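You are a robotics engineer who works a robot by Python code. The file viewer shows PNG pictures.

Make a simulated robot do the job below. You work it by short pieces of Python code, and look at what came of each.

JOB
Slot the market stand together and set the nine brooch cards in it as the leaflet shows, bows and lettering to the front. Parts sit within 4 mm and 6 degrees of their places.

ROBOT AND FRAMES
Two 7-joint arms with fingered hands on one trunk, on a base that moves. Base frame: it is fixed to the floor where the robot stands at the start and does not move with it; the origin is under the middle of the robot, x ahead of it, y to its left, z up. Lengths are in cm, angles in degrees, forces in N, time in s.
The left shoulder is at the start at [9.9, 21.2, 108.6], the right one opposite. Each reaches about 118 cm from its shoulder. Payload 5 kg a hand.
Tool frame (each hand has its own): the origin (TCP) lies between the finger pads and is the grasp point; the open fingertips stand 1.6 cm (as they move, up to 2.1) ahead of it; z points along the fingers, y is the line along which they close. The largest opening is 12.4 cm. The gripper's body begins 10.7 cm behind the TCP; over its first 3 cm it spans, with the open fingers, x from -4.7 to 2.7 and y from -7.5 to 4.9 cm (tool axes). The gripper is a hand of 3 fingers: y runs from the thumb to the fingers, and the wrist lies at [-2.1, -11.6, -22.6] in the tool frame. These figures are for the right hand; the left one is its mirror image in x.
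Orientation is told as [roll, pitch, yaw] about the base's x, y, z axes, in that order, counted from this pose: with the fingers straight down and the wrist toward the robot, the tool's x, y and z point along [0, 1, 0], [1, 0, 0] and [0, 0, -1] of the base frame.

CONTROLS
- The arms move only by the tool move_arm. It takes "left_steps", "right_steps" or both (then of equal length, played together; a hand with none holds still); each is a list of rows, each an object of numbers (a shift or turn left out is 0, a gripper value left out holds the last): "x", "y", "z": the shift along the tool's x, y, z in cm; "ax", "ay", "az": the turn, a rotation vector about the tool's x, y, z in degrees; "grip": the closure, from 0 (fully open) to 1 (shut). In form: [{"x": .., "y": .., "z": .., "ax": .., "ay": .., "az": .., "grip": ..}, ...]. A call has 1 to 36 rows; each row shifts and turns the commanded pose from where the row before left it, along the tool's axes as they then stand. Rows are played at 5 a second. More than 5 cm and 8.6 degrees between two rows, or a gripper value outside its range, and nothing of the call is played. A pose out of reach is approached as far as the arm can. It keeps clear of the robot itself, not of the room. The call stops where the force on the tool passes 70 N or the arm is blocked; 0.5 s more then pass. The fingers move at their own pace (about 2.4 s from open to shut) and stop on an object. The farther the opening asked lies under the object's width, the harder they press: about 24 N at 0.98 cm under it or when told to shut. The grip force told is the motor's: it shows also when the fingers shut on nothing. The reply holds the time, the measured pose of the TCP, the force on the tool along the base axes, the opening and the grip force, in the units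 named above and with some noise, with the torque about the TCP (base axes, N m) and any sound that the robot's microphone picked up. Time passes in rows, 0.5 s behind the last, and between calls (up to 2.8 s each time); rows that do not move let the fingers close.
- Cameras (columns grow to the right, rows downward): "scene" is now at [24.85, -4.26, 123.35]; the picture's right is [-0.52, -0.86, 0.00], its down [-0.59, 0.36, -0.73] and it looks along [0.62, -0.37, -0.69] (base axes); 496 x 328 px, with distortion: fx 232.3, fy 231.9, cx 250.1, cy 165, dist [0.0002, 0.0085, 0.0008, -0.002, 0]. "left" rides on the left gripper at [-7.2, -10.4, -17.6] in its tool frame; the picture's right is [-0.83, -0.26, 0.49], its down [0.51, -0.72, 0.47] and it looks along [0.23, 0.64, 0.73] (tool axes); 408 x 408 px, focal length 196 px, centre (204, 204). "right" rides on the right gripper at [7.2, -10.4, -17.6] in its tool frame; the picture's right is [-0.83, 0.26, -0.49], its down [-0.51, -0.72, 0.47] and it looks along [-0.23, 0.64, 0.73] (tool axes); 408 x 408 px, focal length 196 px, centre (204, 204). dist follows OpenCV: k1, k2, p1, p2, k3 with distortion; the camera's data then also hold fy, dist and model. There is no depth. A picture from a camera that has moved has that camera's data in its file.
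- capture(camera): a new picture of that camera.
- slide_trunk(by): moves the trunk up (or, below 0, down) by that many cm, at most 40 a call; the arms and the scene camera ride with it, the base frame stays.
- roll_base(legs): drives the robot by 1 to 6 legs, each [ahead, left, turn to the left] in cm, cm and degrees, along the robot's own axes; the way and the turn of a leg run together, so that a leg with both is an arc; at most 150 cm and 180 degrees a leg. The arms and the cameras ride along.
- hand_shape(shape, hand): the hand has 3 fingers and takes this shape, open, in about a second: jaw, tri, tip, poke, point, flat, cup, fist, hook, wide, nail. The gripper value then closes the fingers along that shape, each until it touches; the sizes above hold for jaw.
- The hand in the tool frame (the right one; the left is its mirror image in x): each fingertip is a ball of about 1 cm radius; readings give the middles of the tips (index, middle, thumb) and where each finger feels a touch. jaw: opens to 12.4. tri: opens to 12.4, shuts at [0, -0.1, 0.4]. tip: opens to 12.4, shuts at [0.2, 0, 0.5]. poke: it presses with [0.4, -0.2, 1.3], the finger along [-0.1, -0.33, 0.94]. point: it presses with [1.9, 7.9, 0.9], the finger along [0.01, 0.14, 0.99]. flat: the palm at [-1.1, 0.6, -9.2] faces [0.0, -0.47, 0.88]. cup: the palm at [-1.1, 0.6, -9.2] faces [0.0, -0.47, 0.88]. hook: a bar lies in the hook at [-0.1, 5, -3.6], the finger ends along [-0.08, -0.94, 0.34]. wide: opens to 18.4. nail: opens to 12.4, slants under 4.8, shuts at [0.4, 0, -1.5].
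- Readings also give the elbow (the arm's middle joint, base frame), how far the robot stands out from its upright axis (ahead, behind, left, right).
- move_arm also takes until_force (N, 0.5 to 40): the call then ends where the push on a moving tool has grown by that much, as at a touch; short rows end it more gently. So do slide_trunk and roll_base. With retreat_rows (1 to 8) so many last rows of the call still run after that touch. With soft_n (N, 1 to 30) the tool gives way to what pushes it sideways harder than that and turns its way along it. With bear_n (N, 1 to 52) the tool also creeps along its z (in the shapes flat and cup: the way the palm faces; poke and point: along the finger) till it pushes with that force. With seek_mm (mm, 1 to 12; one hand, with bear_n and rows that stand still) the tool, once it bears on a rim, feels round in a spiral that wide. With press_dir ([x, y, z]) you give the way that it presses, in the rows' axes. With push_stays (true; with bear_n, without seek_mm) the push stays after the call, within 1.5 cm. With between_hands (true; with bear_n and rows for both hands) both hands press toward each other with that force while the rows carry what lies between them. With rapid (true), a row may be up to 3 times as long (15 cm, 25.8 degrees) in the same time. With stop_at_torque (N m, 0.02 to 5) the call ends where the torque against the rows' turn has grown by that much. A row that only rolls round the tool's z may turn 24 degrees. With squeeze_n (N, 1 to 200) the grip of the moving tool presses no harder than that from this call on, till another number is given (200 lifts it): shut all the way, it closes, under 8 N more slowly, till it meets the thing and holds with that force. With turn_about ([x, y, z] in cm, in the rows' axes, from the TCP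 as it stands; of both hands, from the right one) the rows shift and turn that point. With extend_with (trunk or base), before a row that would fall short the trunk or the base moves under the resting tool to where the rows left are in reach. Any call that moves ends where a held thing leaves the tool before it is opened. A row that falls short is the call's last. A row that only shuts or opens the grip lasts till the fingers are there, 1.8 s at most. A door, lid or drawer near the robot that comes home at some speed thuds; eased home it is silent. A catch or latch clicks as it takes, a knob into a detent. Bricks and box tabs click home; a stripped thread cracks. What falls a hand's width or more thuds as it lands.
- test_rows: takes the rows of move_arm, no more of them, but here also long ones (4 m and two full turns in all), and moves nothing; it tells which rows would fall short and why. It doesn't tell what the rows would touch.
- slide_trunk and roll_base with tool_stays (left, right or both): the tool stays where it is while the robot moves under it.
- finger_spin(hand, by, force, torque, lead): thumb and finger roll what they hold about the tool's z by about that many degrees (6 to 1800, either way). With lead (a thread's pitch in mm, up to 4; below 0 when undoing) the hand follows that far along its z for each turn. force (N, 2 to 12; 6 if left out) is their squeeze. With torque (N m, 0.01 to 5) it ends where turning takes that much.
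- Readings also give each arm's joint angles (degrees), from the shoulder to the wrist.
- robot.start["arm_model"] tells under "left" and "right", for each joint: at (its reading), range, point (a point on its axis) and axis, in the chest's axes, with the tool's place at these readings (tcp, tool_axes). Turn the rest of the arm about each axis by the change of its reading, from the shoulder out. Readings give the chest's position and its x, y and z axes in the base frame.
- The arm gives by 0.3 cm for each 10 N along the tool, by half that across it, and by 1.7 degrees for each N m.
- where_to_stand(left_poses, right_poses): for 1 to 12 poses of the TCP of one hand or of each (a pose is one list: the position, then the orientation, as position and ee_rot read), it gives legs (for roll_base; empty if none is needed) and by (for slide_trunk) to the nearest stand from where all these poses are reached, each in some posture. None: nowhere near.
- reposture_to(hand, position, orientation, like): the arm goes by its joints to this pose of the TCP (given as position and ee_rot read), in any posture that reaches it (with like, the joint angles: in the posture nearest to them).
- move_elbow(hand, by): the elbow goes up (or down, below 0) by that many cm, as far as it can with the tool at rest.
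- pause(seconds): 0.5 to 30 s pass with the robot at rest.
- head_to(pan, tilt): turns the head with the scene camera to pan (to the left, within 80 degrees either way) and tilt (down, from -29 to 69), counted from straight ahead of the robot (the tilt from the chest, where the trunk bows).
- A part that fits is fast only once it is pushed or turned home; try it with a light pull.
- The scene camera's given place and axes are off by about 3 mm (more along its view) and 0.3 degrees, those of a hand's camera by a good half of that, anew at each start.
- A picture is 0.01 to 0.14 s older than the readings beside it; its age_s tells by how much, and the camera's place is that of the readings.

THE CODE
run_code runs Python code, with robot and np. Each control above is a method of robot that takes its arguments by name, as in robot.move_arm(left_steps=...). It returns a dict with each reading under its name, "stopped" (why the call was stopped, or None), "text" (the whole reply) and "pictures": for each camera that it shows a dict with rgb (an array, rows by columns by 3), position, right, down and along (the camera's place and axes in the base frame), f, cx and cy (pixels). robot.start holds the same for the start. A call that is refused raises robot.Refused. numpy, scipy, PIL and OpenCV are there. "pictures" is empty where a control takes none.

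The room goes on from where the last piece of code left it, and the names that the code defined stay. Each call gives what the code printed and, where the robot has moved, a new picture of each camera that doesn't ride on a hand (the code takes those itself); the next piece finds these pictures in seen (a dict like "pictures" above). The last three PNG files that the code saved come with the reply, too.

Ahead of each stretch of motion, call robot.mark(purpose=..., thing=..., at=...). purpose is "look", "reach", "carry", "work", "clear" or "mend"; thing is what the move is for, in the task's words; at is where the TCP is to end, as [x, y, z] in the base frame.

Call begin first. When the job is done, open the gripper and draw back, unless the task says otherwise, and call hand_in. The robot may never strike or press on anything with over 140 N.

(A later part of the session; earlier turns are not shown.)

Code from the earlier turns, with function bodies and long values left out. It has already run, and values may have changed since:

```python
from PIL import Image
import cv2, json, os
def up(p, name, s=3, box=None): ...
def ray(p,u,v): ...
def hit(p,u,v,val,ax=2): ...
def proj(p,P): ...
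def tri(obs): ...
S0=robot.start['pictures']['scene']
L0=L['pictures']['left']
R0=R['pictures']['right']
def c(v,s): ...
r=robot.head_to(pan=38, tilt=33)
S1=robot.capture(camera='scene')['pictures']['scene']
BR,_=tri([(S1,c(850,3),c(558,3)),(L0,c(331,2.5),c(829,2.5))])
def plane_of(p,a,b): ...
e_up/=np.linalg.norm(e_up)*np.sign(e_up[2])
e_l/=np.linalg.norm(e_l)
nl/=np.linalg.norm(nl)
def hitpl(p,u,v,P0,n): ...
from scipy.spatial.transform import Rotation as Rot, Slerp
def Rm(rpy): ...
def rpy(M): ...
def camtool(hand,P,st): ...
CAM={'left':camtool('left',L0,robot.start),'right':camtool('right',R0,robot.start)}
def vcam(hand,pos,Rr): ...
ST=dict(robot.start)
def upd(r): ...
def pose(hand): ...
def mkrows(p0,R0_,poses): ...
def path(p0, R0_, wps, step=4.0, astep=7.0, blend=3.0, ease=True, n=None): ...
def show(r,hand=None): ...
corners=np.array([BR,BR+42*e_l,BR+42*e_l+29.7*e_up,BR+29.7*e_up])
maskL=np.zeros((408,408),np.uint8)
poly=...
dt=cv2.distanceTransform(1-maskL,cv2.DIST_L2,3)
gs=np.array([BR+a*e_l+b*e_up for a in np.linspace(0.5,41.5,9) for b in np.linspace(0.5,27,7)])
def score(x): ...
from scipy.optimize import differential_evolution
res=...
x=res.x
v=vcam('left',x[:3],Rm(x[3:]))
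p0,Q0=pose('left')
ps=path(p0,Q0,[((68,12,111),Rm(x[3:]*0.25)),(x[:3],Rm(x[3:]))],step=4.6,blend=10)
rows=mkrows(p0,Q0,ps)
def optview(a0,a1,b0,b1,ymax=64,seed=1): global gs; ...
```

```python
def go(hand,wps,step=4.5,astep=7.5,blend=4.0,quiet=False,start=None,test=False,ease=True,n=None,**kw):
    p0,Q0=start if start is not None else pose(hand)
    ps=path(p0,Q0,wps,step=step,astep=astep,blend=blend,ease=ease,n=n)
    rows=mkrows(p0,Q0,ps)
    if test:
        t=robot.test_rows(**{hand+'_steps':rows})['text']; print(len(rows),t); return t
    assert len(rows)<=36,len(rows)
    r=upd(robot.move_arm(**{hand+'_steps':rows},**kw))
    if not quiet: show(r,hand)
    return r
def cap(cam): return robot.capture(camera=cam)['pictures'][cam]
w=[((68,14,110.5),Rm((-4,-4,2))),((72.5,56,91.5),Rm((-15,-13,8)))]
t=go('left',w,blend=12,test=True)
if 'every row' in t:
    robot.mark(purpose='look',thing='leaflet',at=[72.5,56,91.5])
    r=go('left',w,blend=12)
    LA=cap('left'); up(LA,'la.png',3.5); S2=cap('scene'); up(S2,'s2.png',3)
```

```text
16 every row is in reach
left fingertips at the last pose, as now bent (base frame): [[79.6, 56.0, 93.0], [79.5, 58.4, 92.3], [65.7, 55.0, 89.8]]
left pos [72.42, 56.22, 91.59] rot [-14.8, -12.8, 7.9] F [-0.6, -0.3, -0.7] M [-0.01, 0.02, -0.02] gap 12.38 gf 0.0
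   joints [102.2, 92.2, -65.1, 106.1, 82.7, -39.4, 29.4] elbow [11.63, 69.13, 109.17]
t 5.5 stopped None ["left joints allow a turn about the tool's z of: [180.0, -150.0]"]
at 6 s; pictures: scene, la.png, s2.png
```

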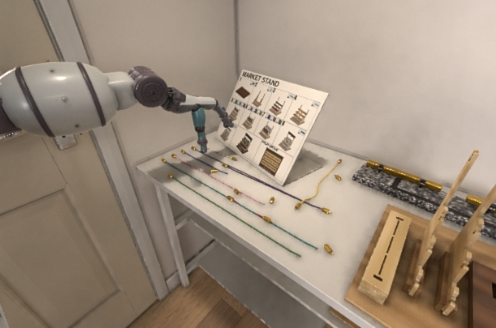

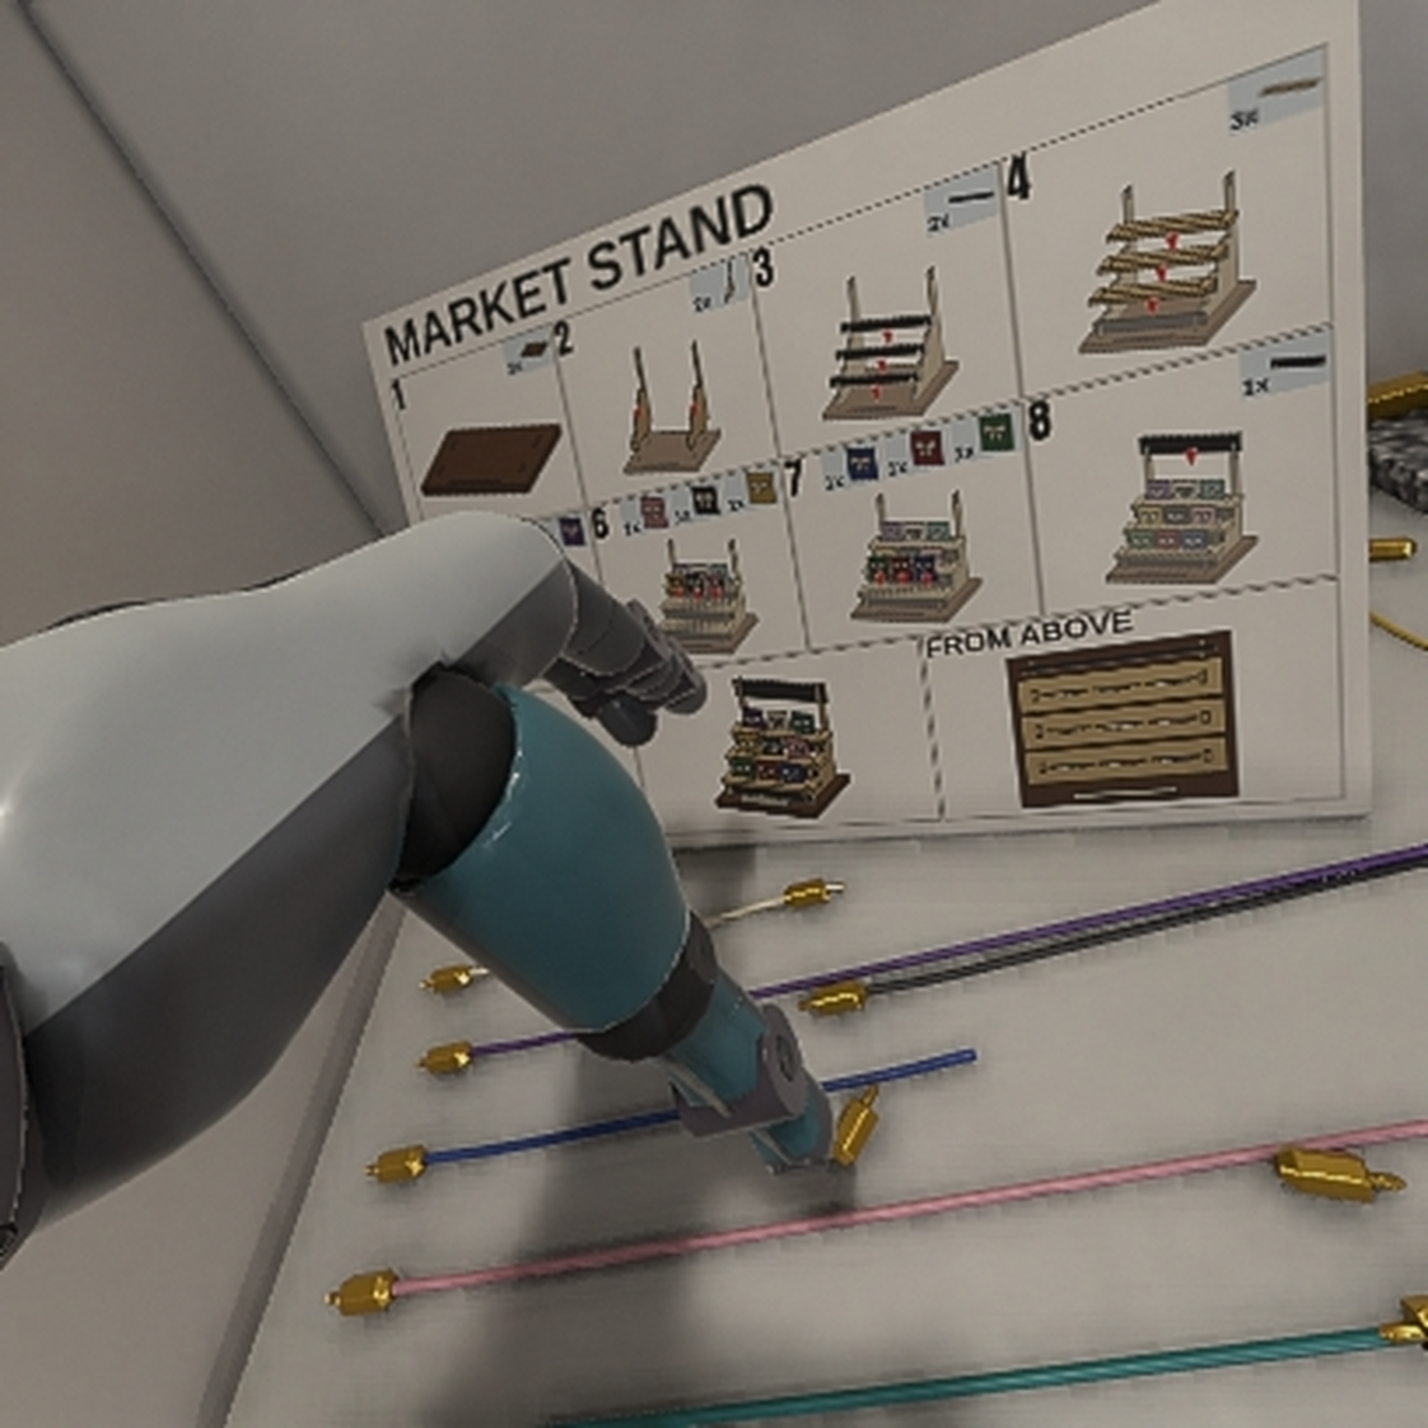

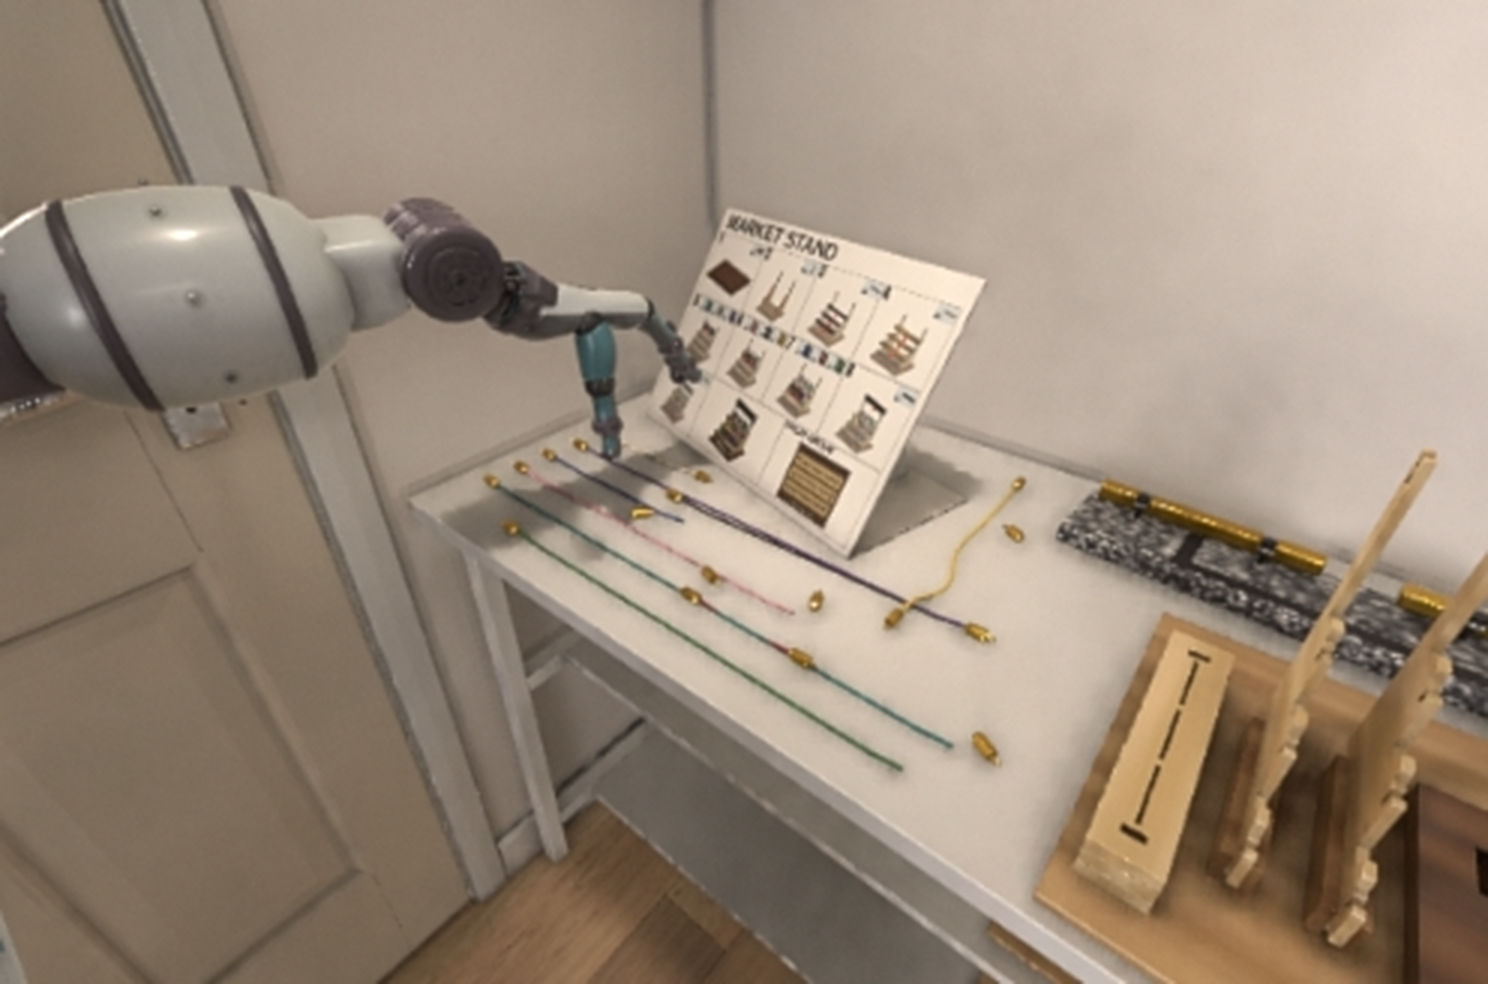

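```python
def avg(cam,n=8):
    ps=[cap(cam) for _ in range(n)]; p=dict(ps[-1]); p['rgb']=np.mean([q['rgb'].astype(float) for q in ps],0).round().astype(np.uint8); return p
LA=avg('left',10); S2=avg('scene',10)
def rect(p,O,ex,ey,w,h,ppc,name=None,gain=1.0,gamma=1.0):
    a=(np.arange(int(w*ppc))+.5)/ppc; b=(np.arange(int(h*ppc))+.5)/ppc
    A,B=np.meshgrid(a,b); P=np.array(O,float)+A[...,None]*np.array(ex,float)+B[...,None]*np.array(ey,float)
    uv=proj(p,P.reshape(-1,3)).reshape(A.shape+(2,)).astype(np.float32)
    im=cv2.remap(p['rgb'],uv[...,0],uv[...,1],cv2.INTER_LANCZOS4)
    im=(255*np.clip(im/255.*gain,0,1)**gamma).astype(np.uint8)
    if name: Image.fromarray(im).save(name)
    return im
O=BR+42*e_l+29.7*e_up
rect(LA,O+21*-e_l-3*e_up,-e_l,-e_up,22,17,70,'a.png',1.45)
rect(LA,O+8*-e_l-11*e_up,-e_l,-e_up,22,19,70,'b.png',1.5)
rect(S2,O-1*e_up,-e_l,-e_up,42,29,35,'c.png',1.0)
```

```text
at 6 s; pictures: a.png, b.png, c.png
```

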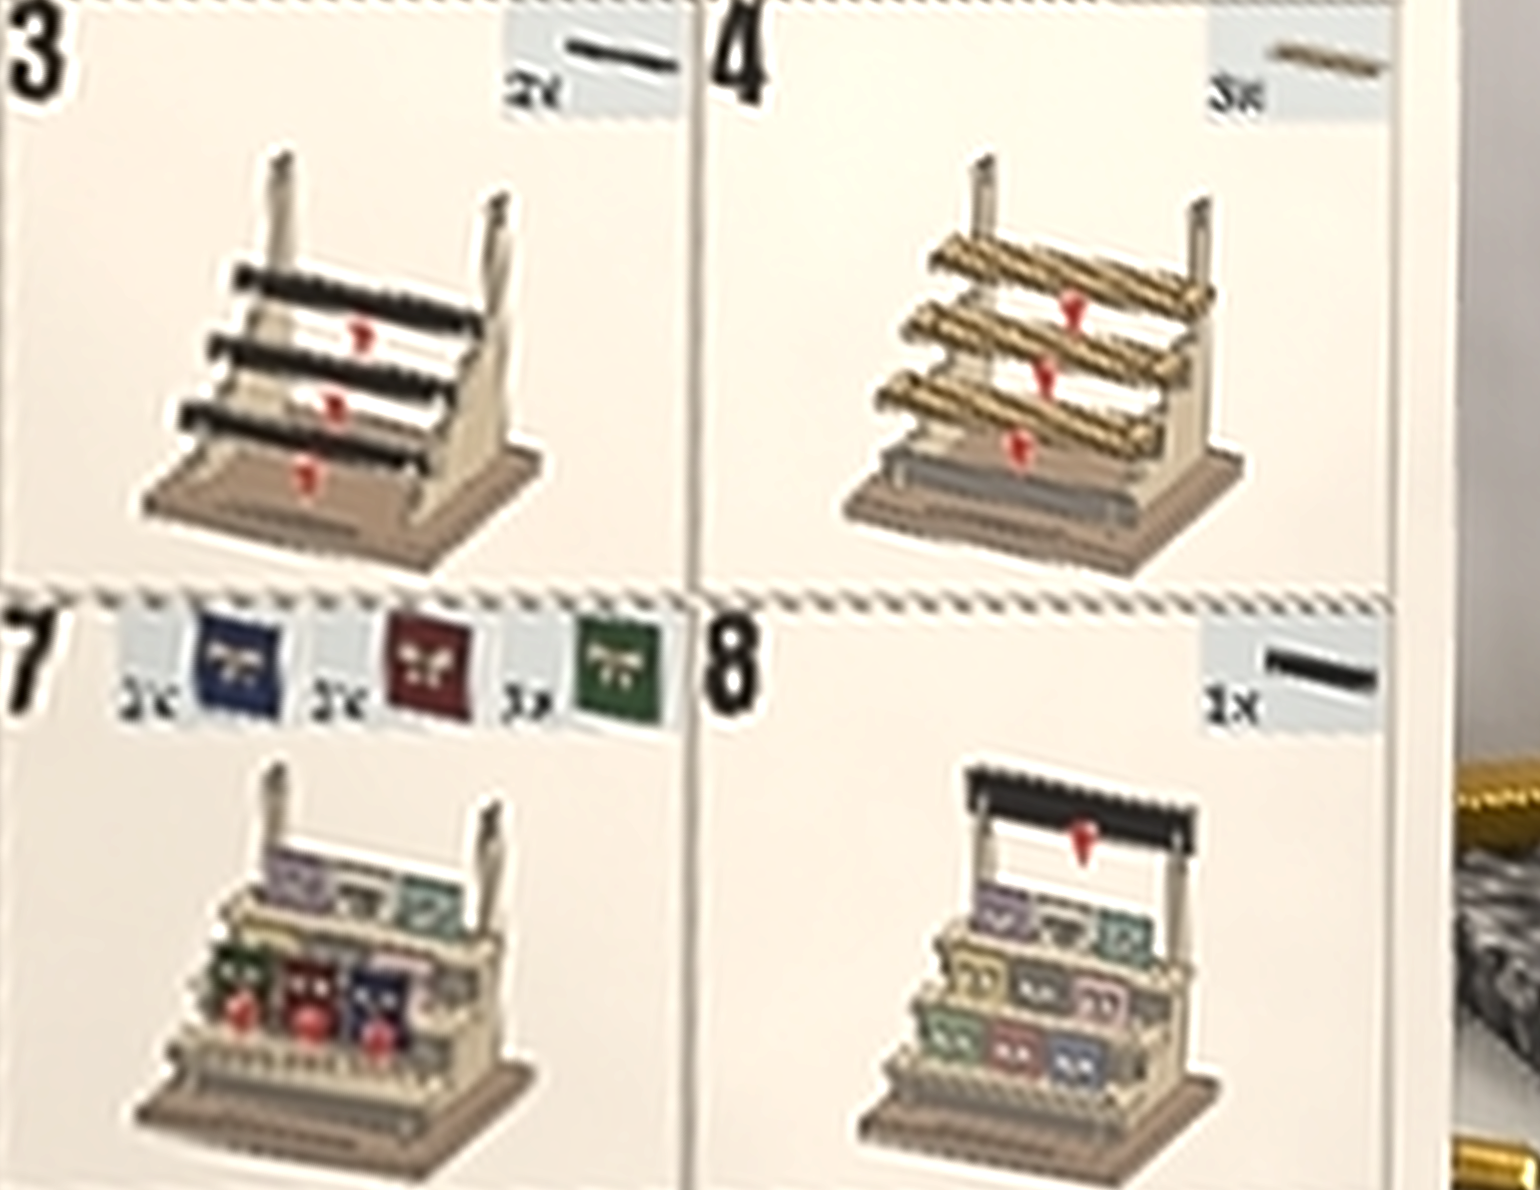

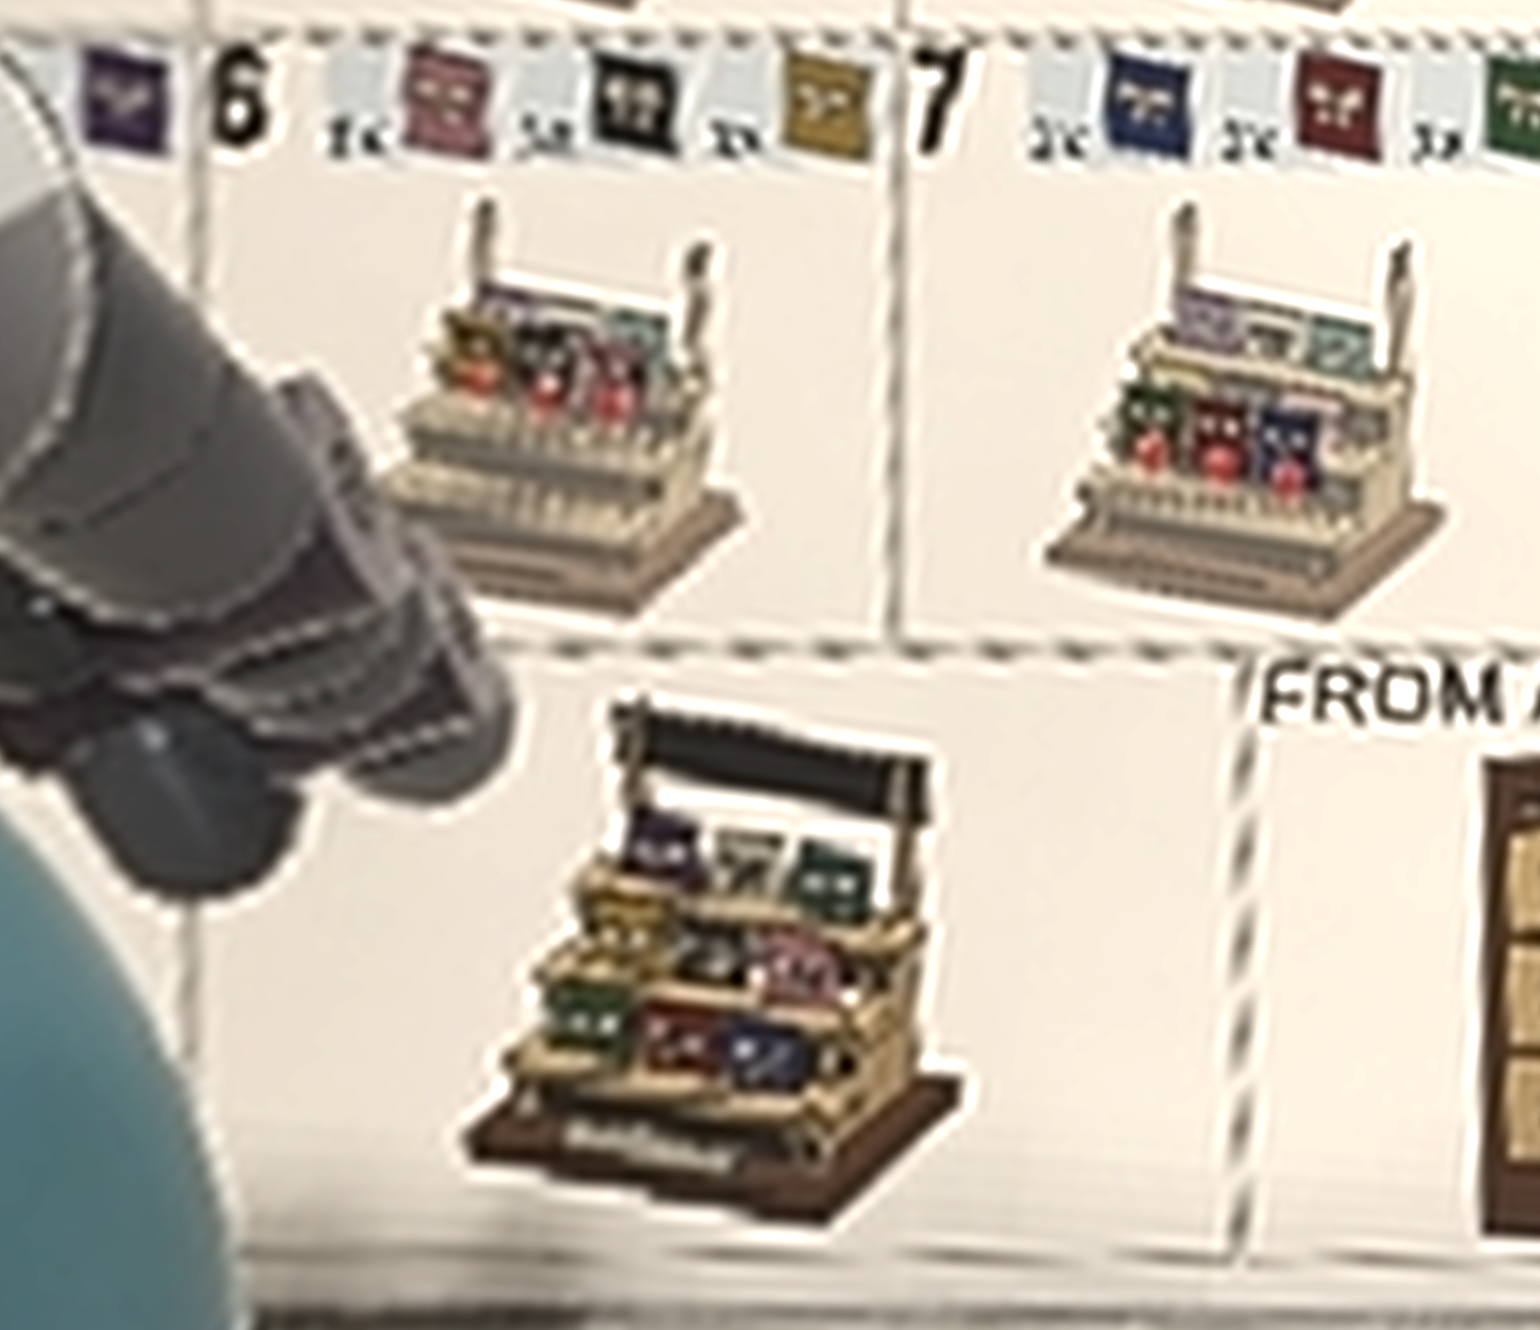

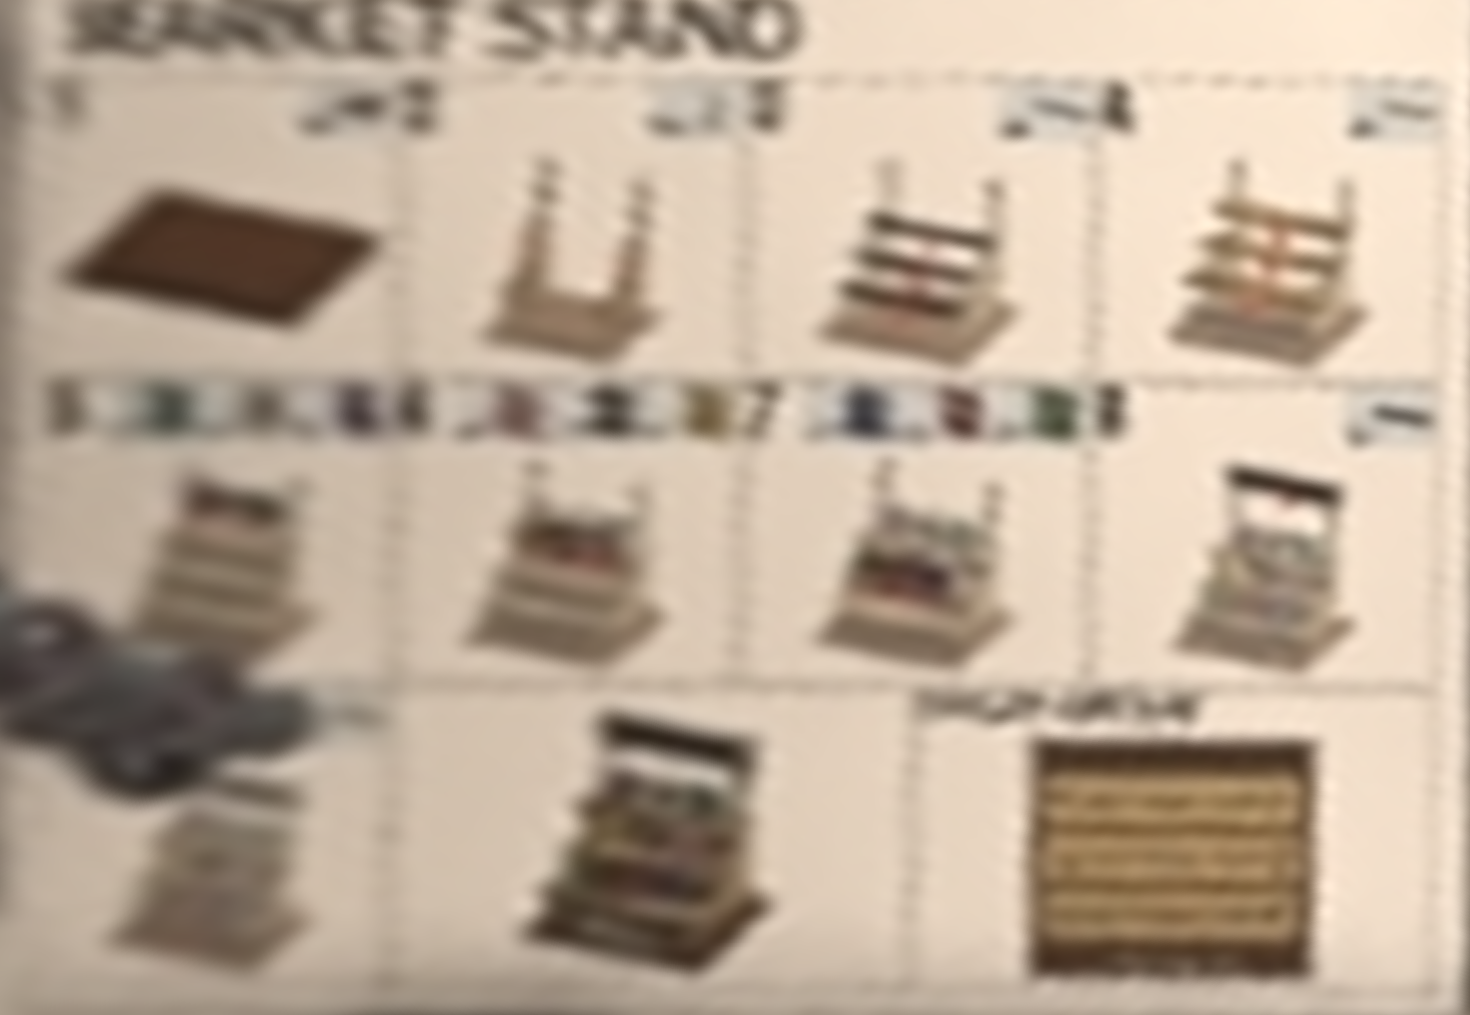

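```python
rect(LA,O+26*-e_l-19.5*e_up,-e_l,-e_up,16,11,95,'a.png',1.55)
rect(LA,O+0*-e_l-2*e_up,-e_l,-e_up,22,12,70,'b.png',1.6)
up(LA,'c.png',12,(200,185,250,240))
```

```text
at 6 s; pictures: a.png, b.png, c.png
```

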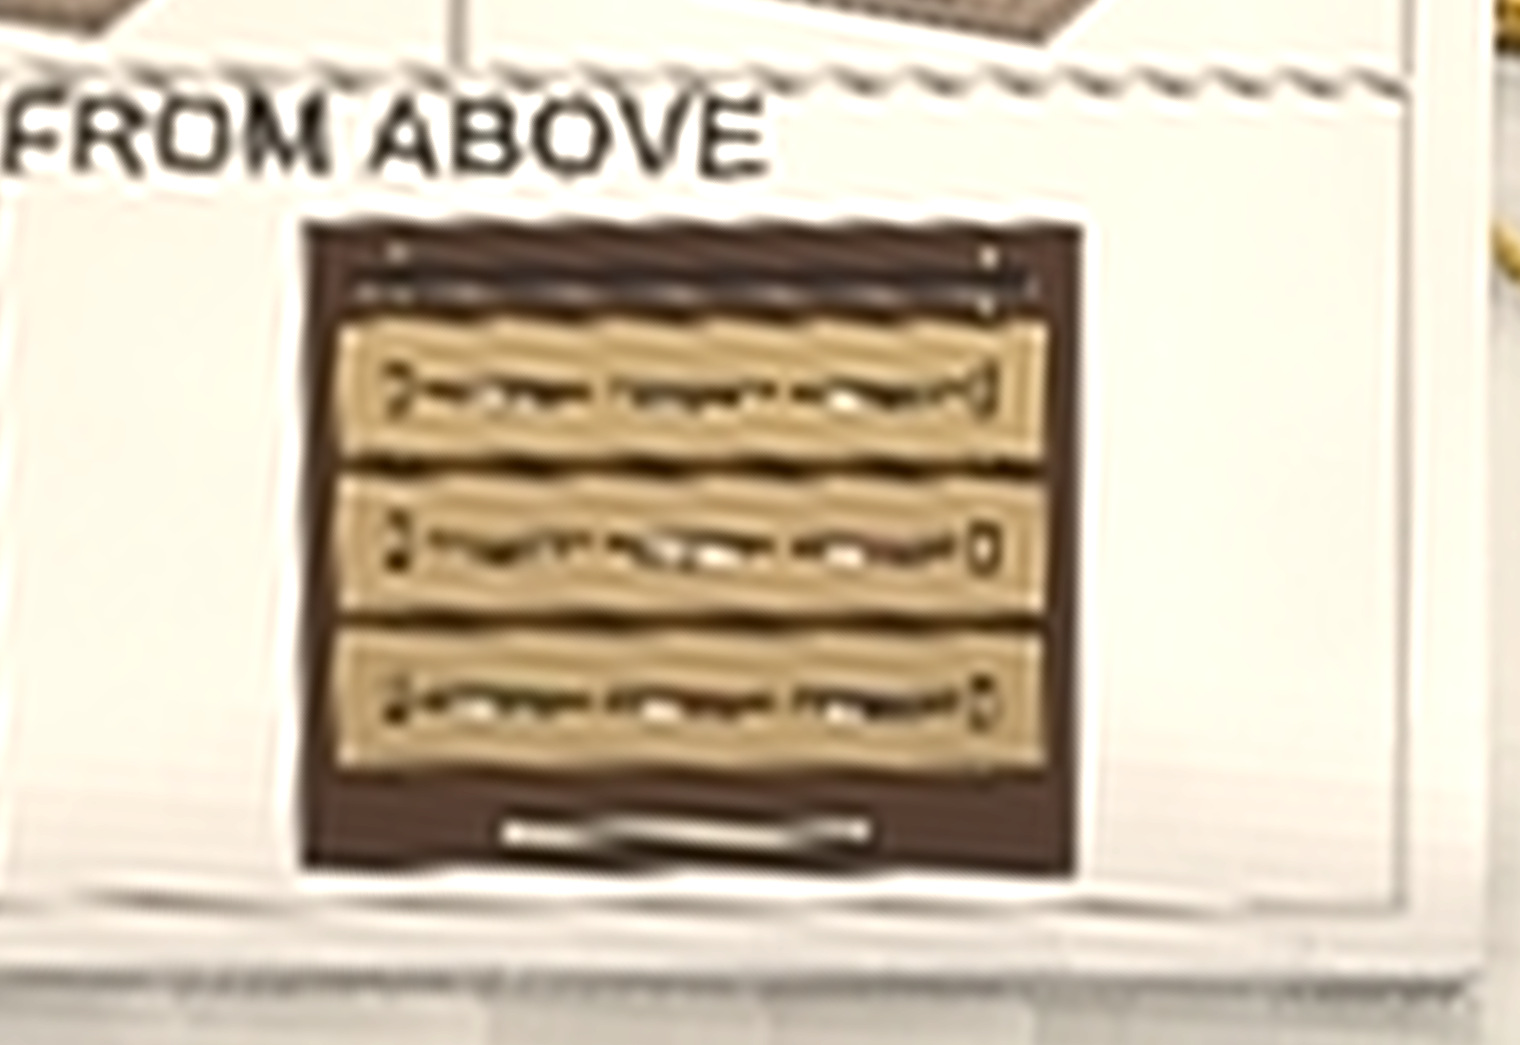

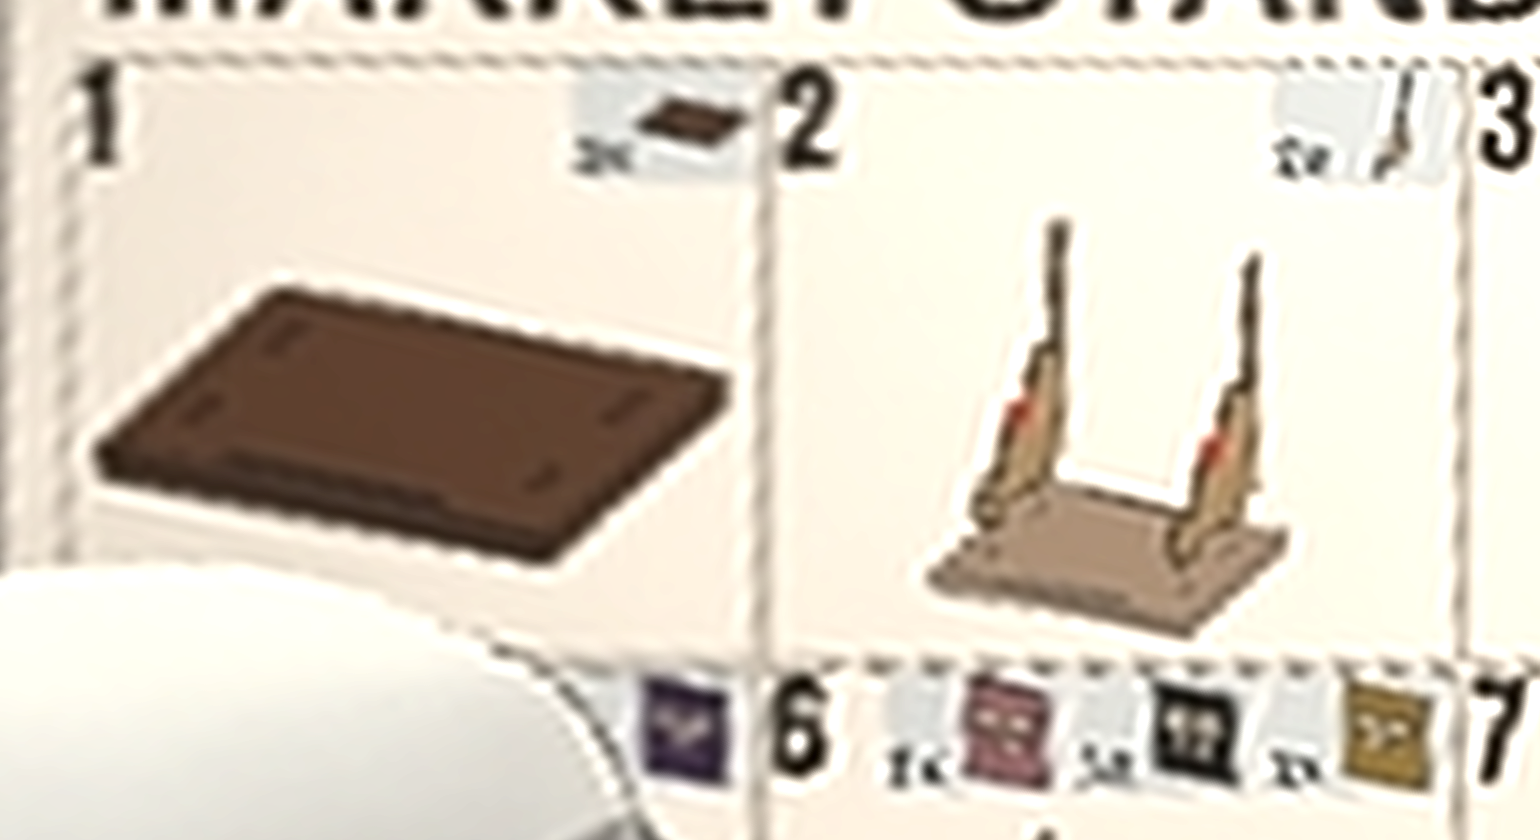

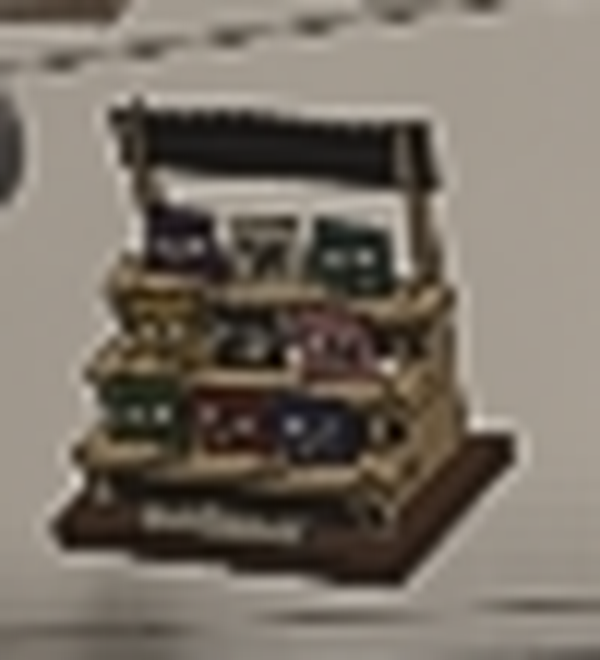

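```python
robot.mark(purpose='look',thing='market stand parts',at=[72.5,56,91.5])
r=upd(robot.head_to(pan=-24,tilt=42))
S3=avg('scene',12); RA=avg('right',12)
print({k:v for k,v in S3.items() if k!='rgb'})
up(S3,'a.png',5,(100,50,420,270)); up(RA,'b.png',6,(0,0,230,280))
```

```text
{'position': array([ 25.5 ,  -3.38, 123.34]), 'right': array([-0.4042, -0.9147,  0.    ]), 'down': array([-0.611 ,  0.27  , -0.7441]), 'along': array([ 0.6806, -0.3008, -0.668 ]), 'f': 232.3, 'cx': 250.1, 'cy': 165.0, 'fy': 231.9, 'dist': array([ 0.0002,  0.0085,  0.0008, -0.002 ,  0.    ]), 'model': 'radial', 'age_s': 0.024}
at 7 s; pictures: scene, a.png, b.png
```

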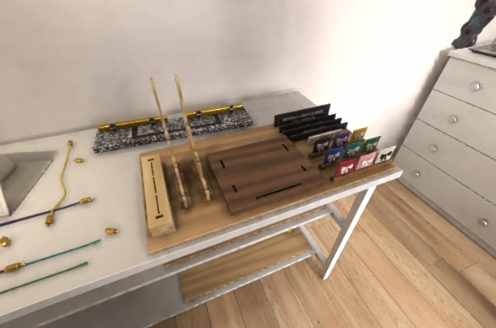

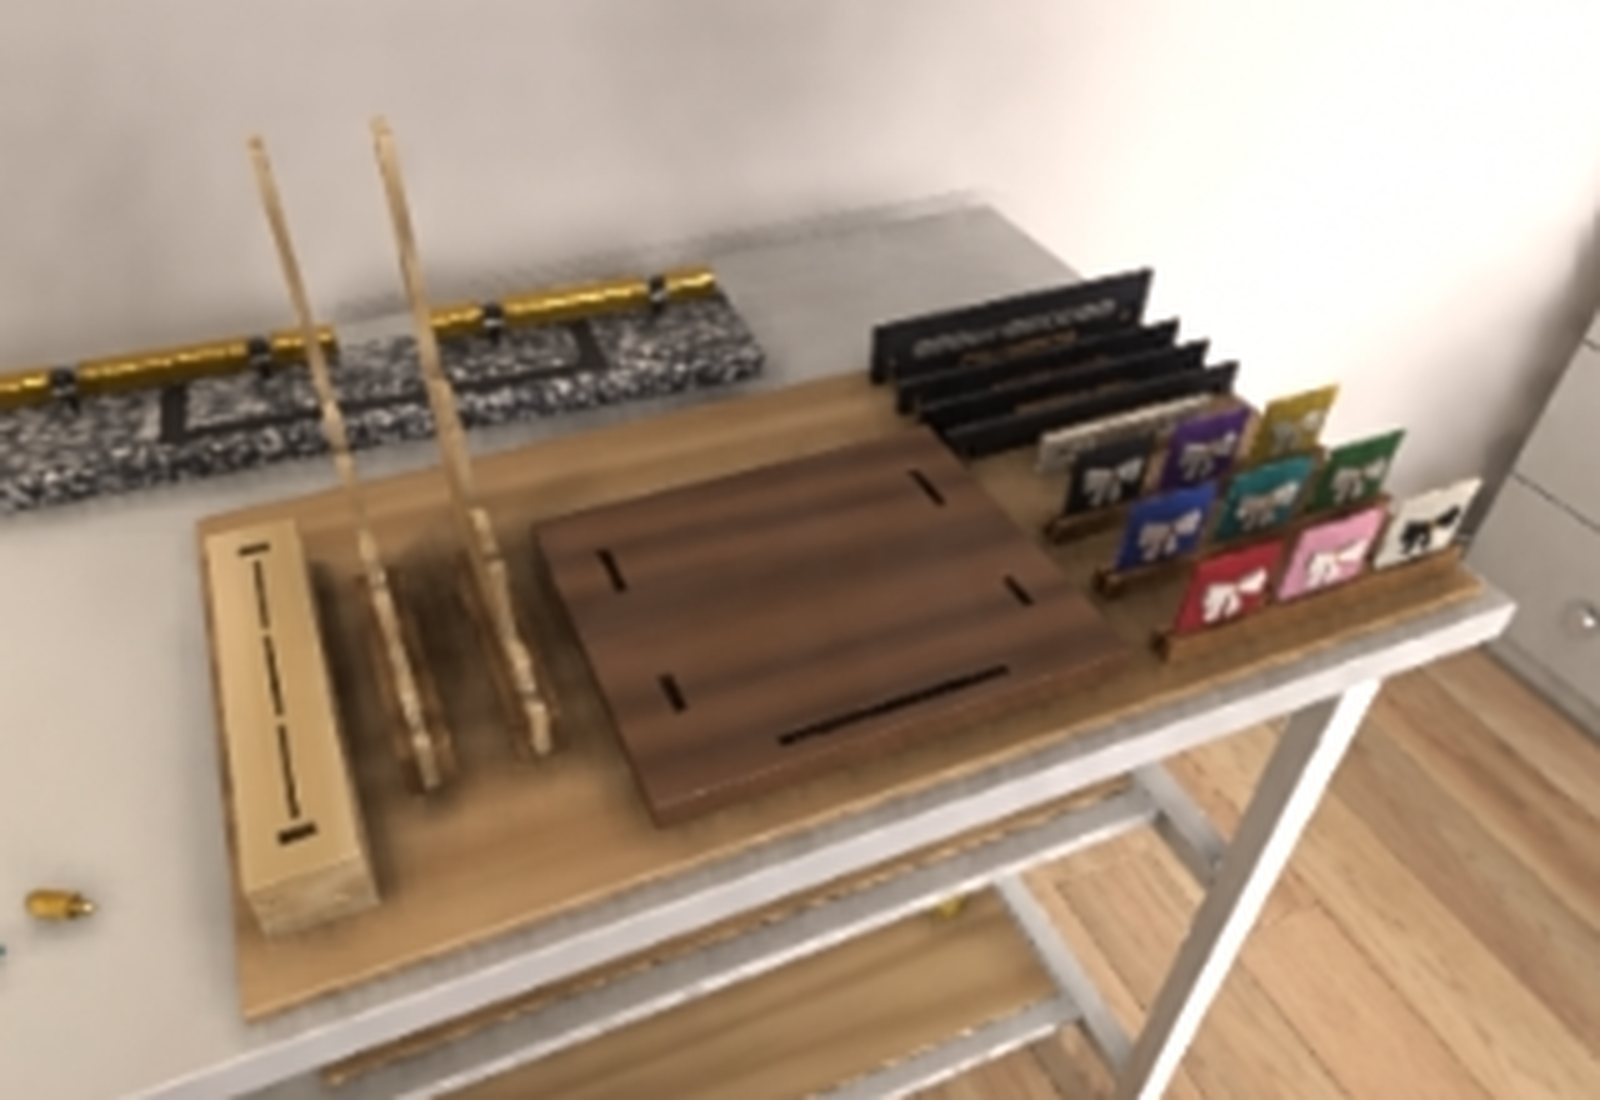

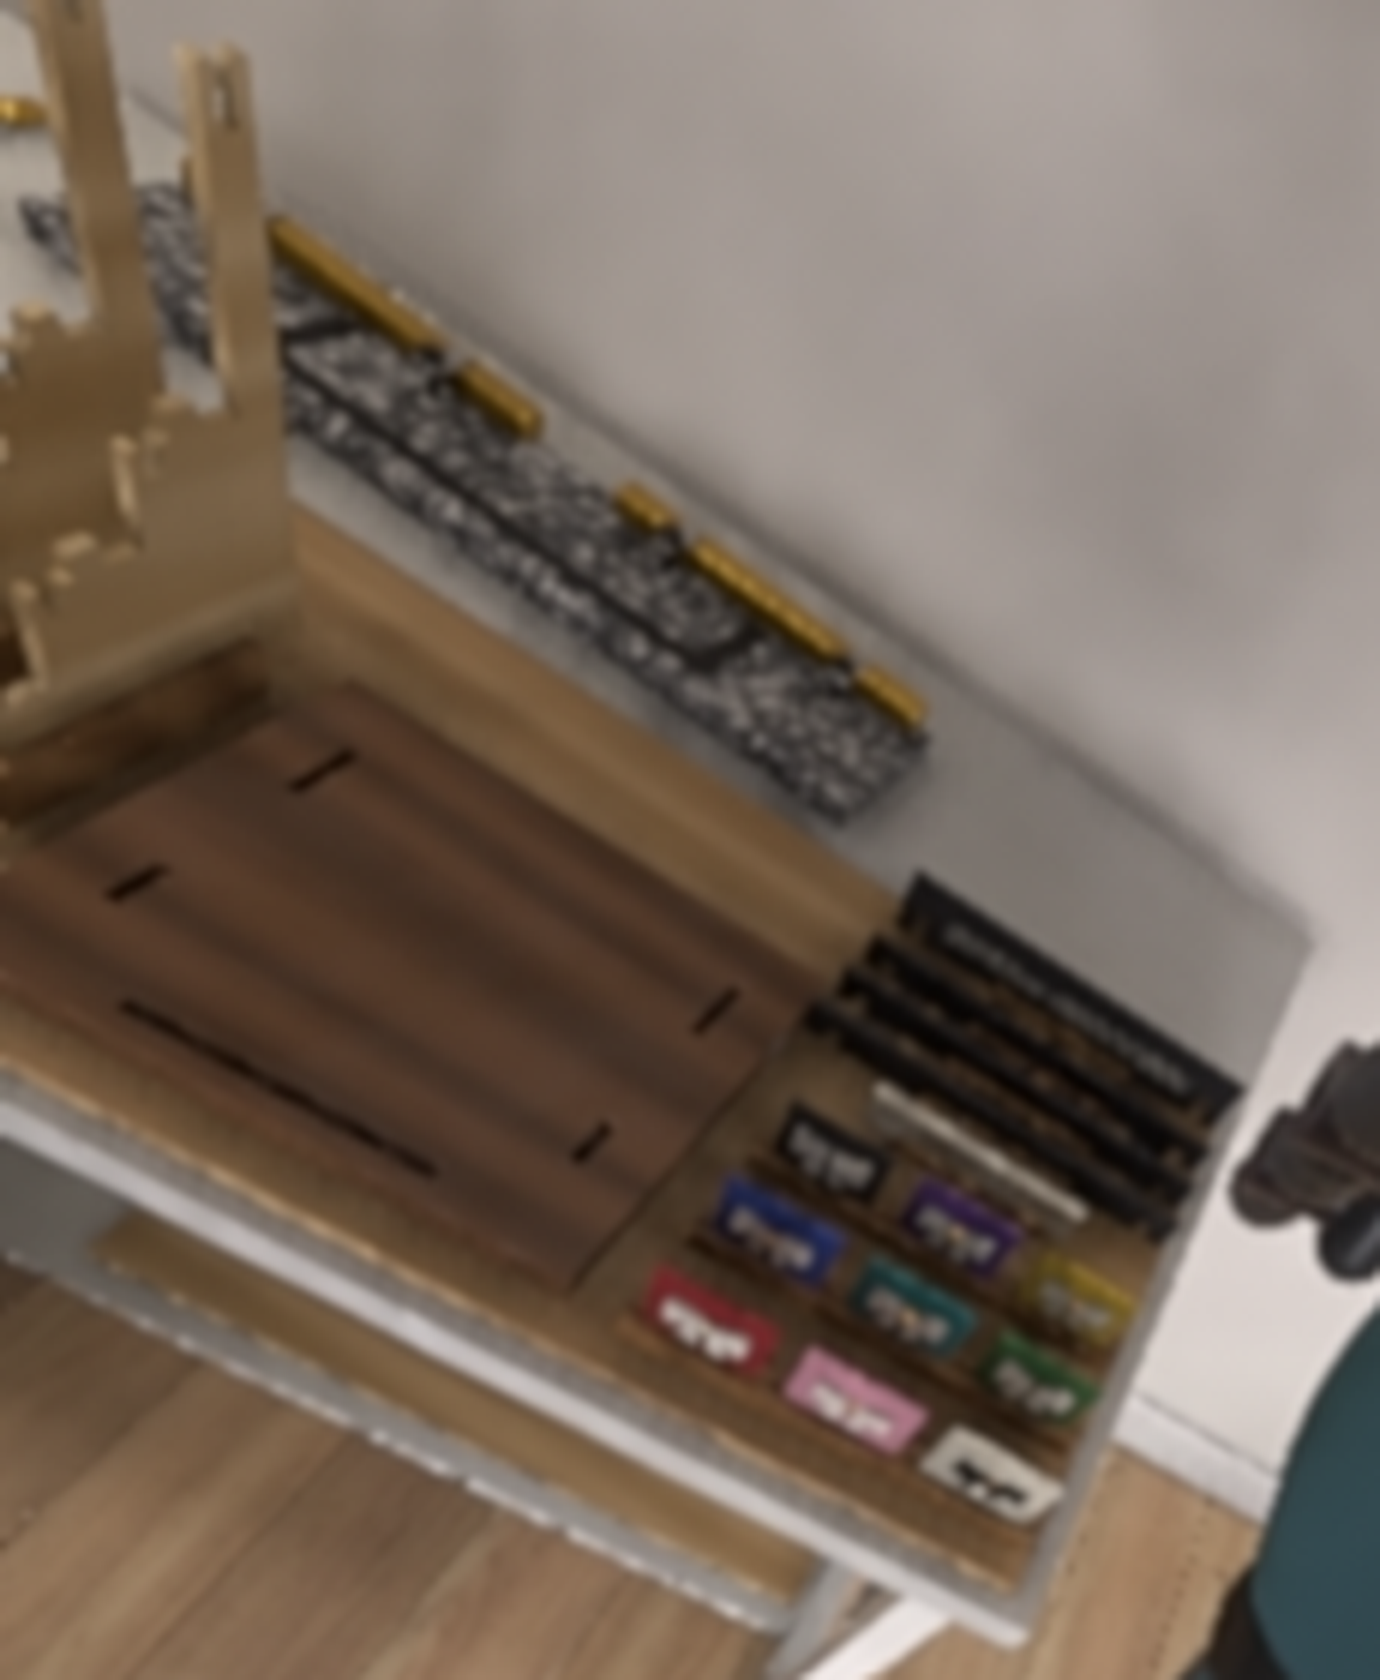

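```python
from PIL import ImageDraw
def grid(im,x0,dx,y0,dy,ppc,stepc=1.0,lab=2,col=(0,255,255)):
    I=Image.fromarray(im).convert('RGB'); ov=Image.new('RGBA',I.size,(0,0,0,0)); d=ImageDraw.Draw(ov); W,H=I.size
    for axis,(v0,dv,N) in enumerate(((x0,dx,W),(y0,dy,H))):
        lo,hi=sorted((v0,v0+dv*N/ppc))
        for v in np.arange(np.ceil(lo/stepc)*stepc,hi,stepc):
            t=(v-v0)/dv*ppc; major=abs(v/lab-round(v/lab))<1e-6
            if axis==0:
                d.line([(t,0),(t,H)],fill=col+(70 if major else 35,))
                if major: d.text((t+2,2),'%g'%v,fill=(255,255,0,255),font_size=15)
            else:
                d.line([(0,t),(W,t)],fill=col+(70 if major else 35,))
                if major: d.text((2,t+1),'%g'%v,fill=(255,255,0,255),font_size=15)
    return np.array(Image.alpha_composite(I.convert('RGBA'),ov).convert('RGB'))
def top(p,z,x0,x1,y0,y1,ppc,name=None,gain=1.2,gamma=0.85,lab=2):
    im=rect(p,(x1,y1,z),(0,-1,0),(-1,0,0),y1-y0,x1-x0,ppc,None,gain,gamma); im=grid(im,y1,-1,x1,-1,ppc,lab=lab)
    if name: Image.fromarray(im).save(name)
    return im
def side(p,y,x0,x1,z0,z1,ppc,name=None,gain=1.2,gamma=0.85,lab=2):
    im=rect(p,(x0,y,z1),(1,0,0),(0,0,-1),x1-x0,z1-z0,ppc,None,gain,gamma); im=grid(im,x0,1,z1,-1,ppc,lab=lab)
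    if name: Image.fromarray(im).save(name)
    return im
def front(p,x,y0,y1,z0,z1,ppc,name=None,gain=1.2,gamma=0.85,lab=2):
    im=rect(p,(x,y1,z1),(0,-1,0),(0,0,-1),y1-y0,z1-z0,ppc,None,gain,gamma); im=grid(im,y1,-1,z1,-1,ppc,lab=lab)
    if name: Image.fromarray(im).save(name)
    return im
def save(name,*ims,v=False):
    H=max(i.shape[0] for i in ims); W=max(i.shape[1] for i in ims)
    if v: out=np.vstack([np.pad(i,((0,4),(0,W-i.shape[1]),(0,0))) for i in ims])
    else: out=np.hstack([np.pad(i,((0,H-i.shape[0]),(0,4),(0,0))) for i in ims])
    Image.fromarray(out).save(name)
side(RA,-9.2,57,82,79,107,45,'a.png')
top(S3,82.45,50,80,-40,6,32,'b.png')
save('c.png',top(RA,82.45,52,77,-39,-10,26),top(L0,82.45,52,77,-39,-10,26))
```

```text
at 7 s; pictures: a.png, b.png, c.png
```

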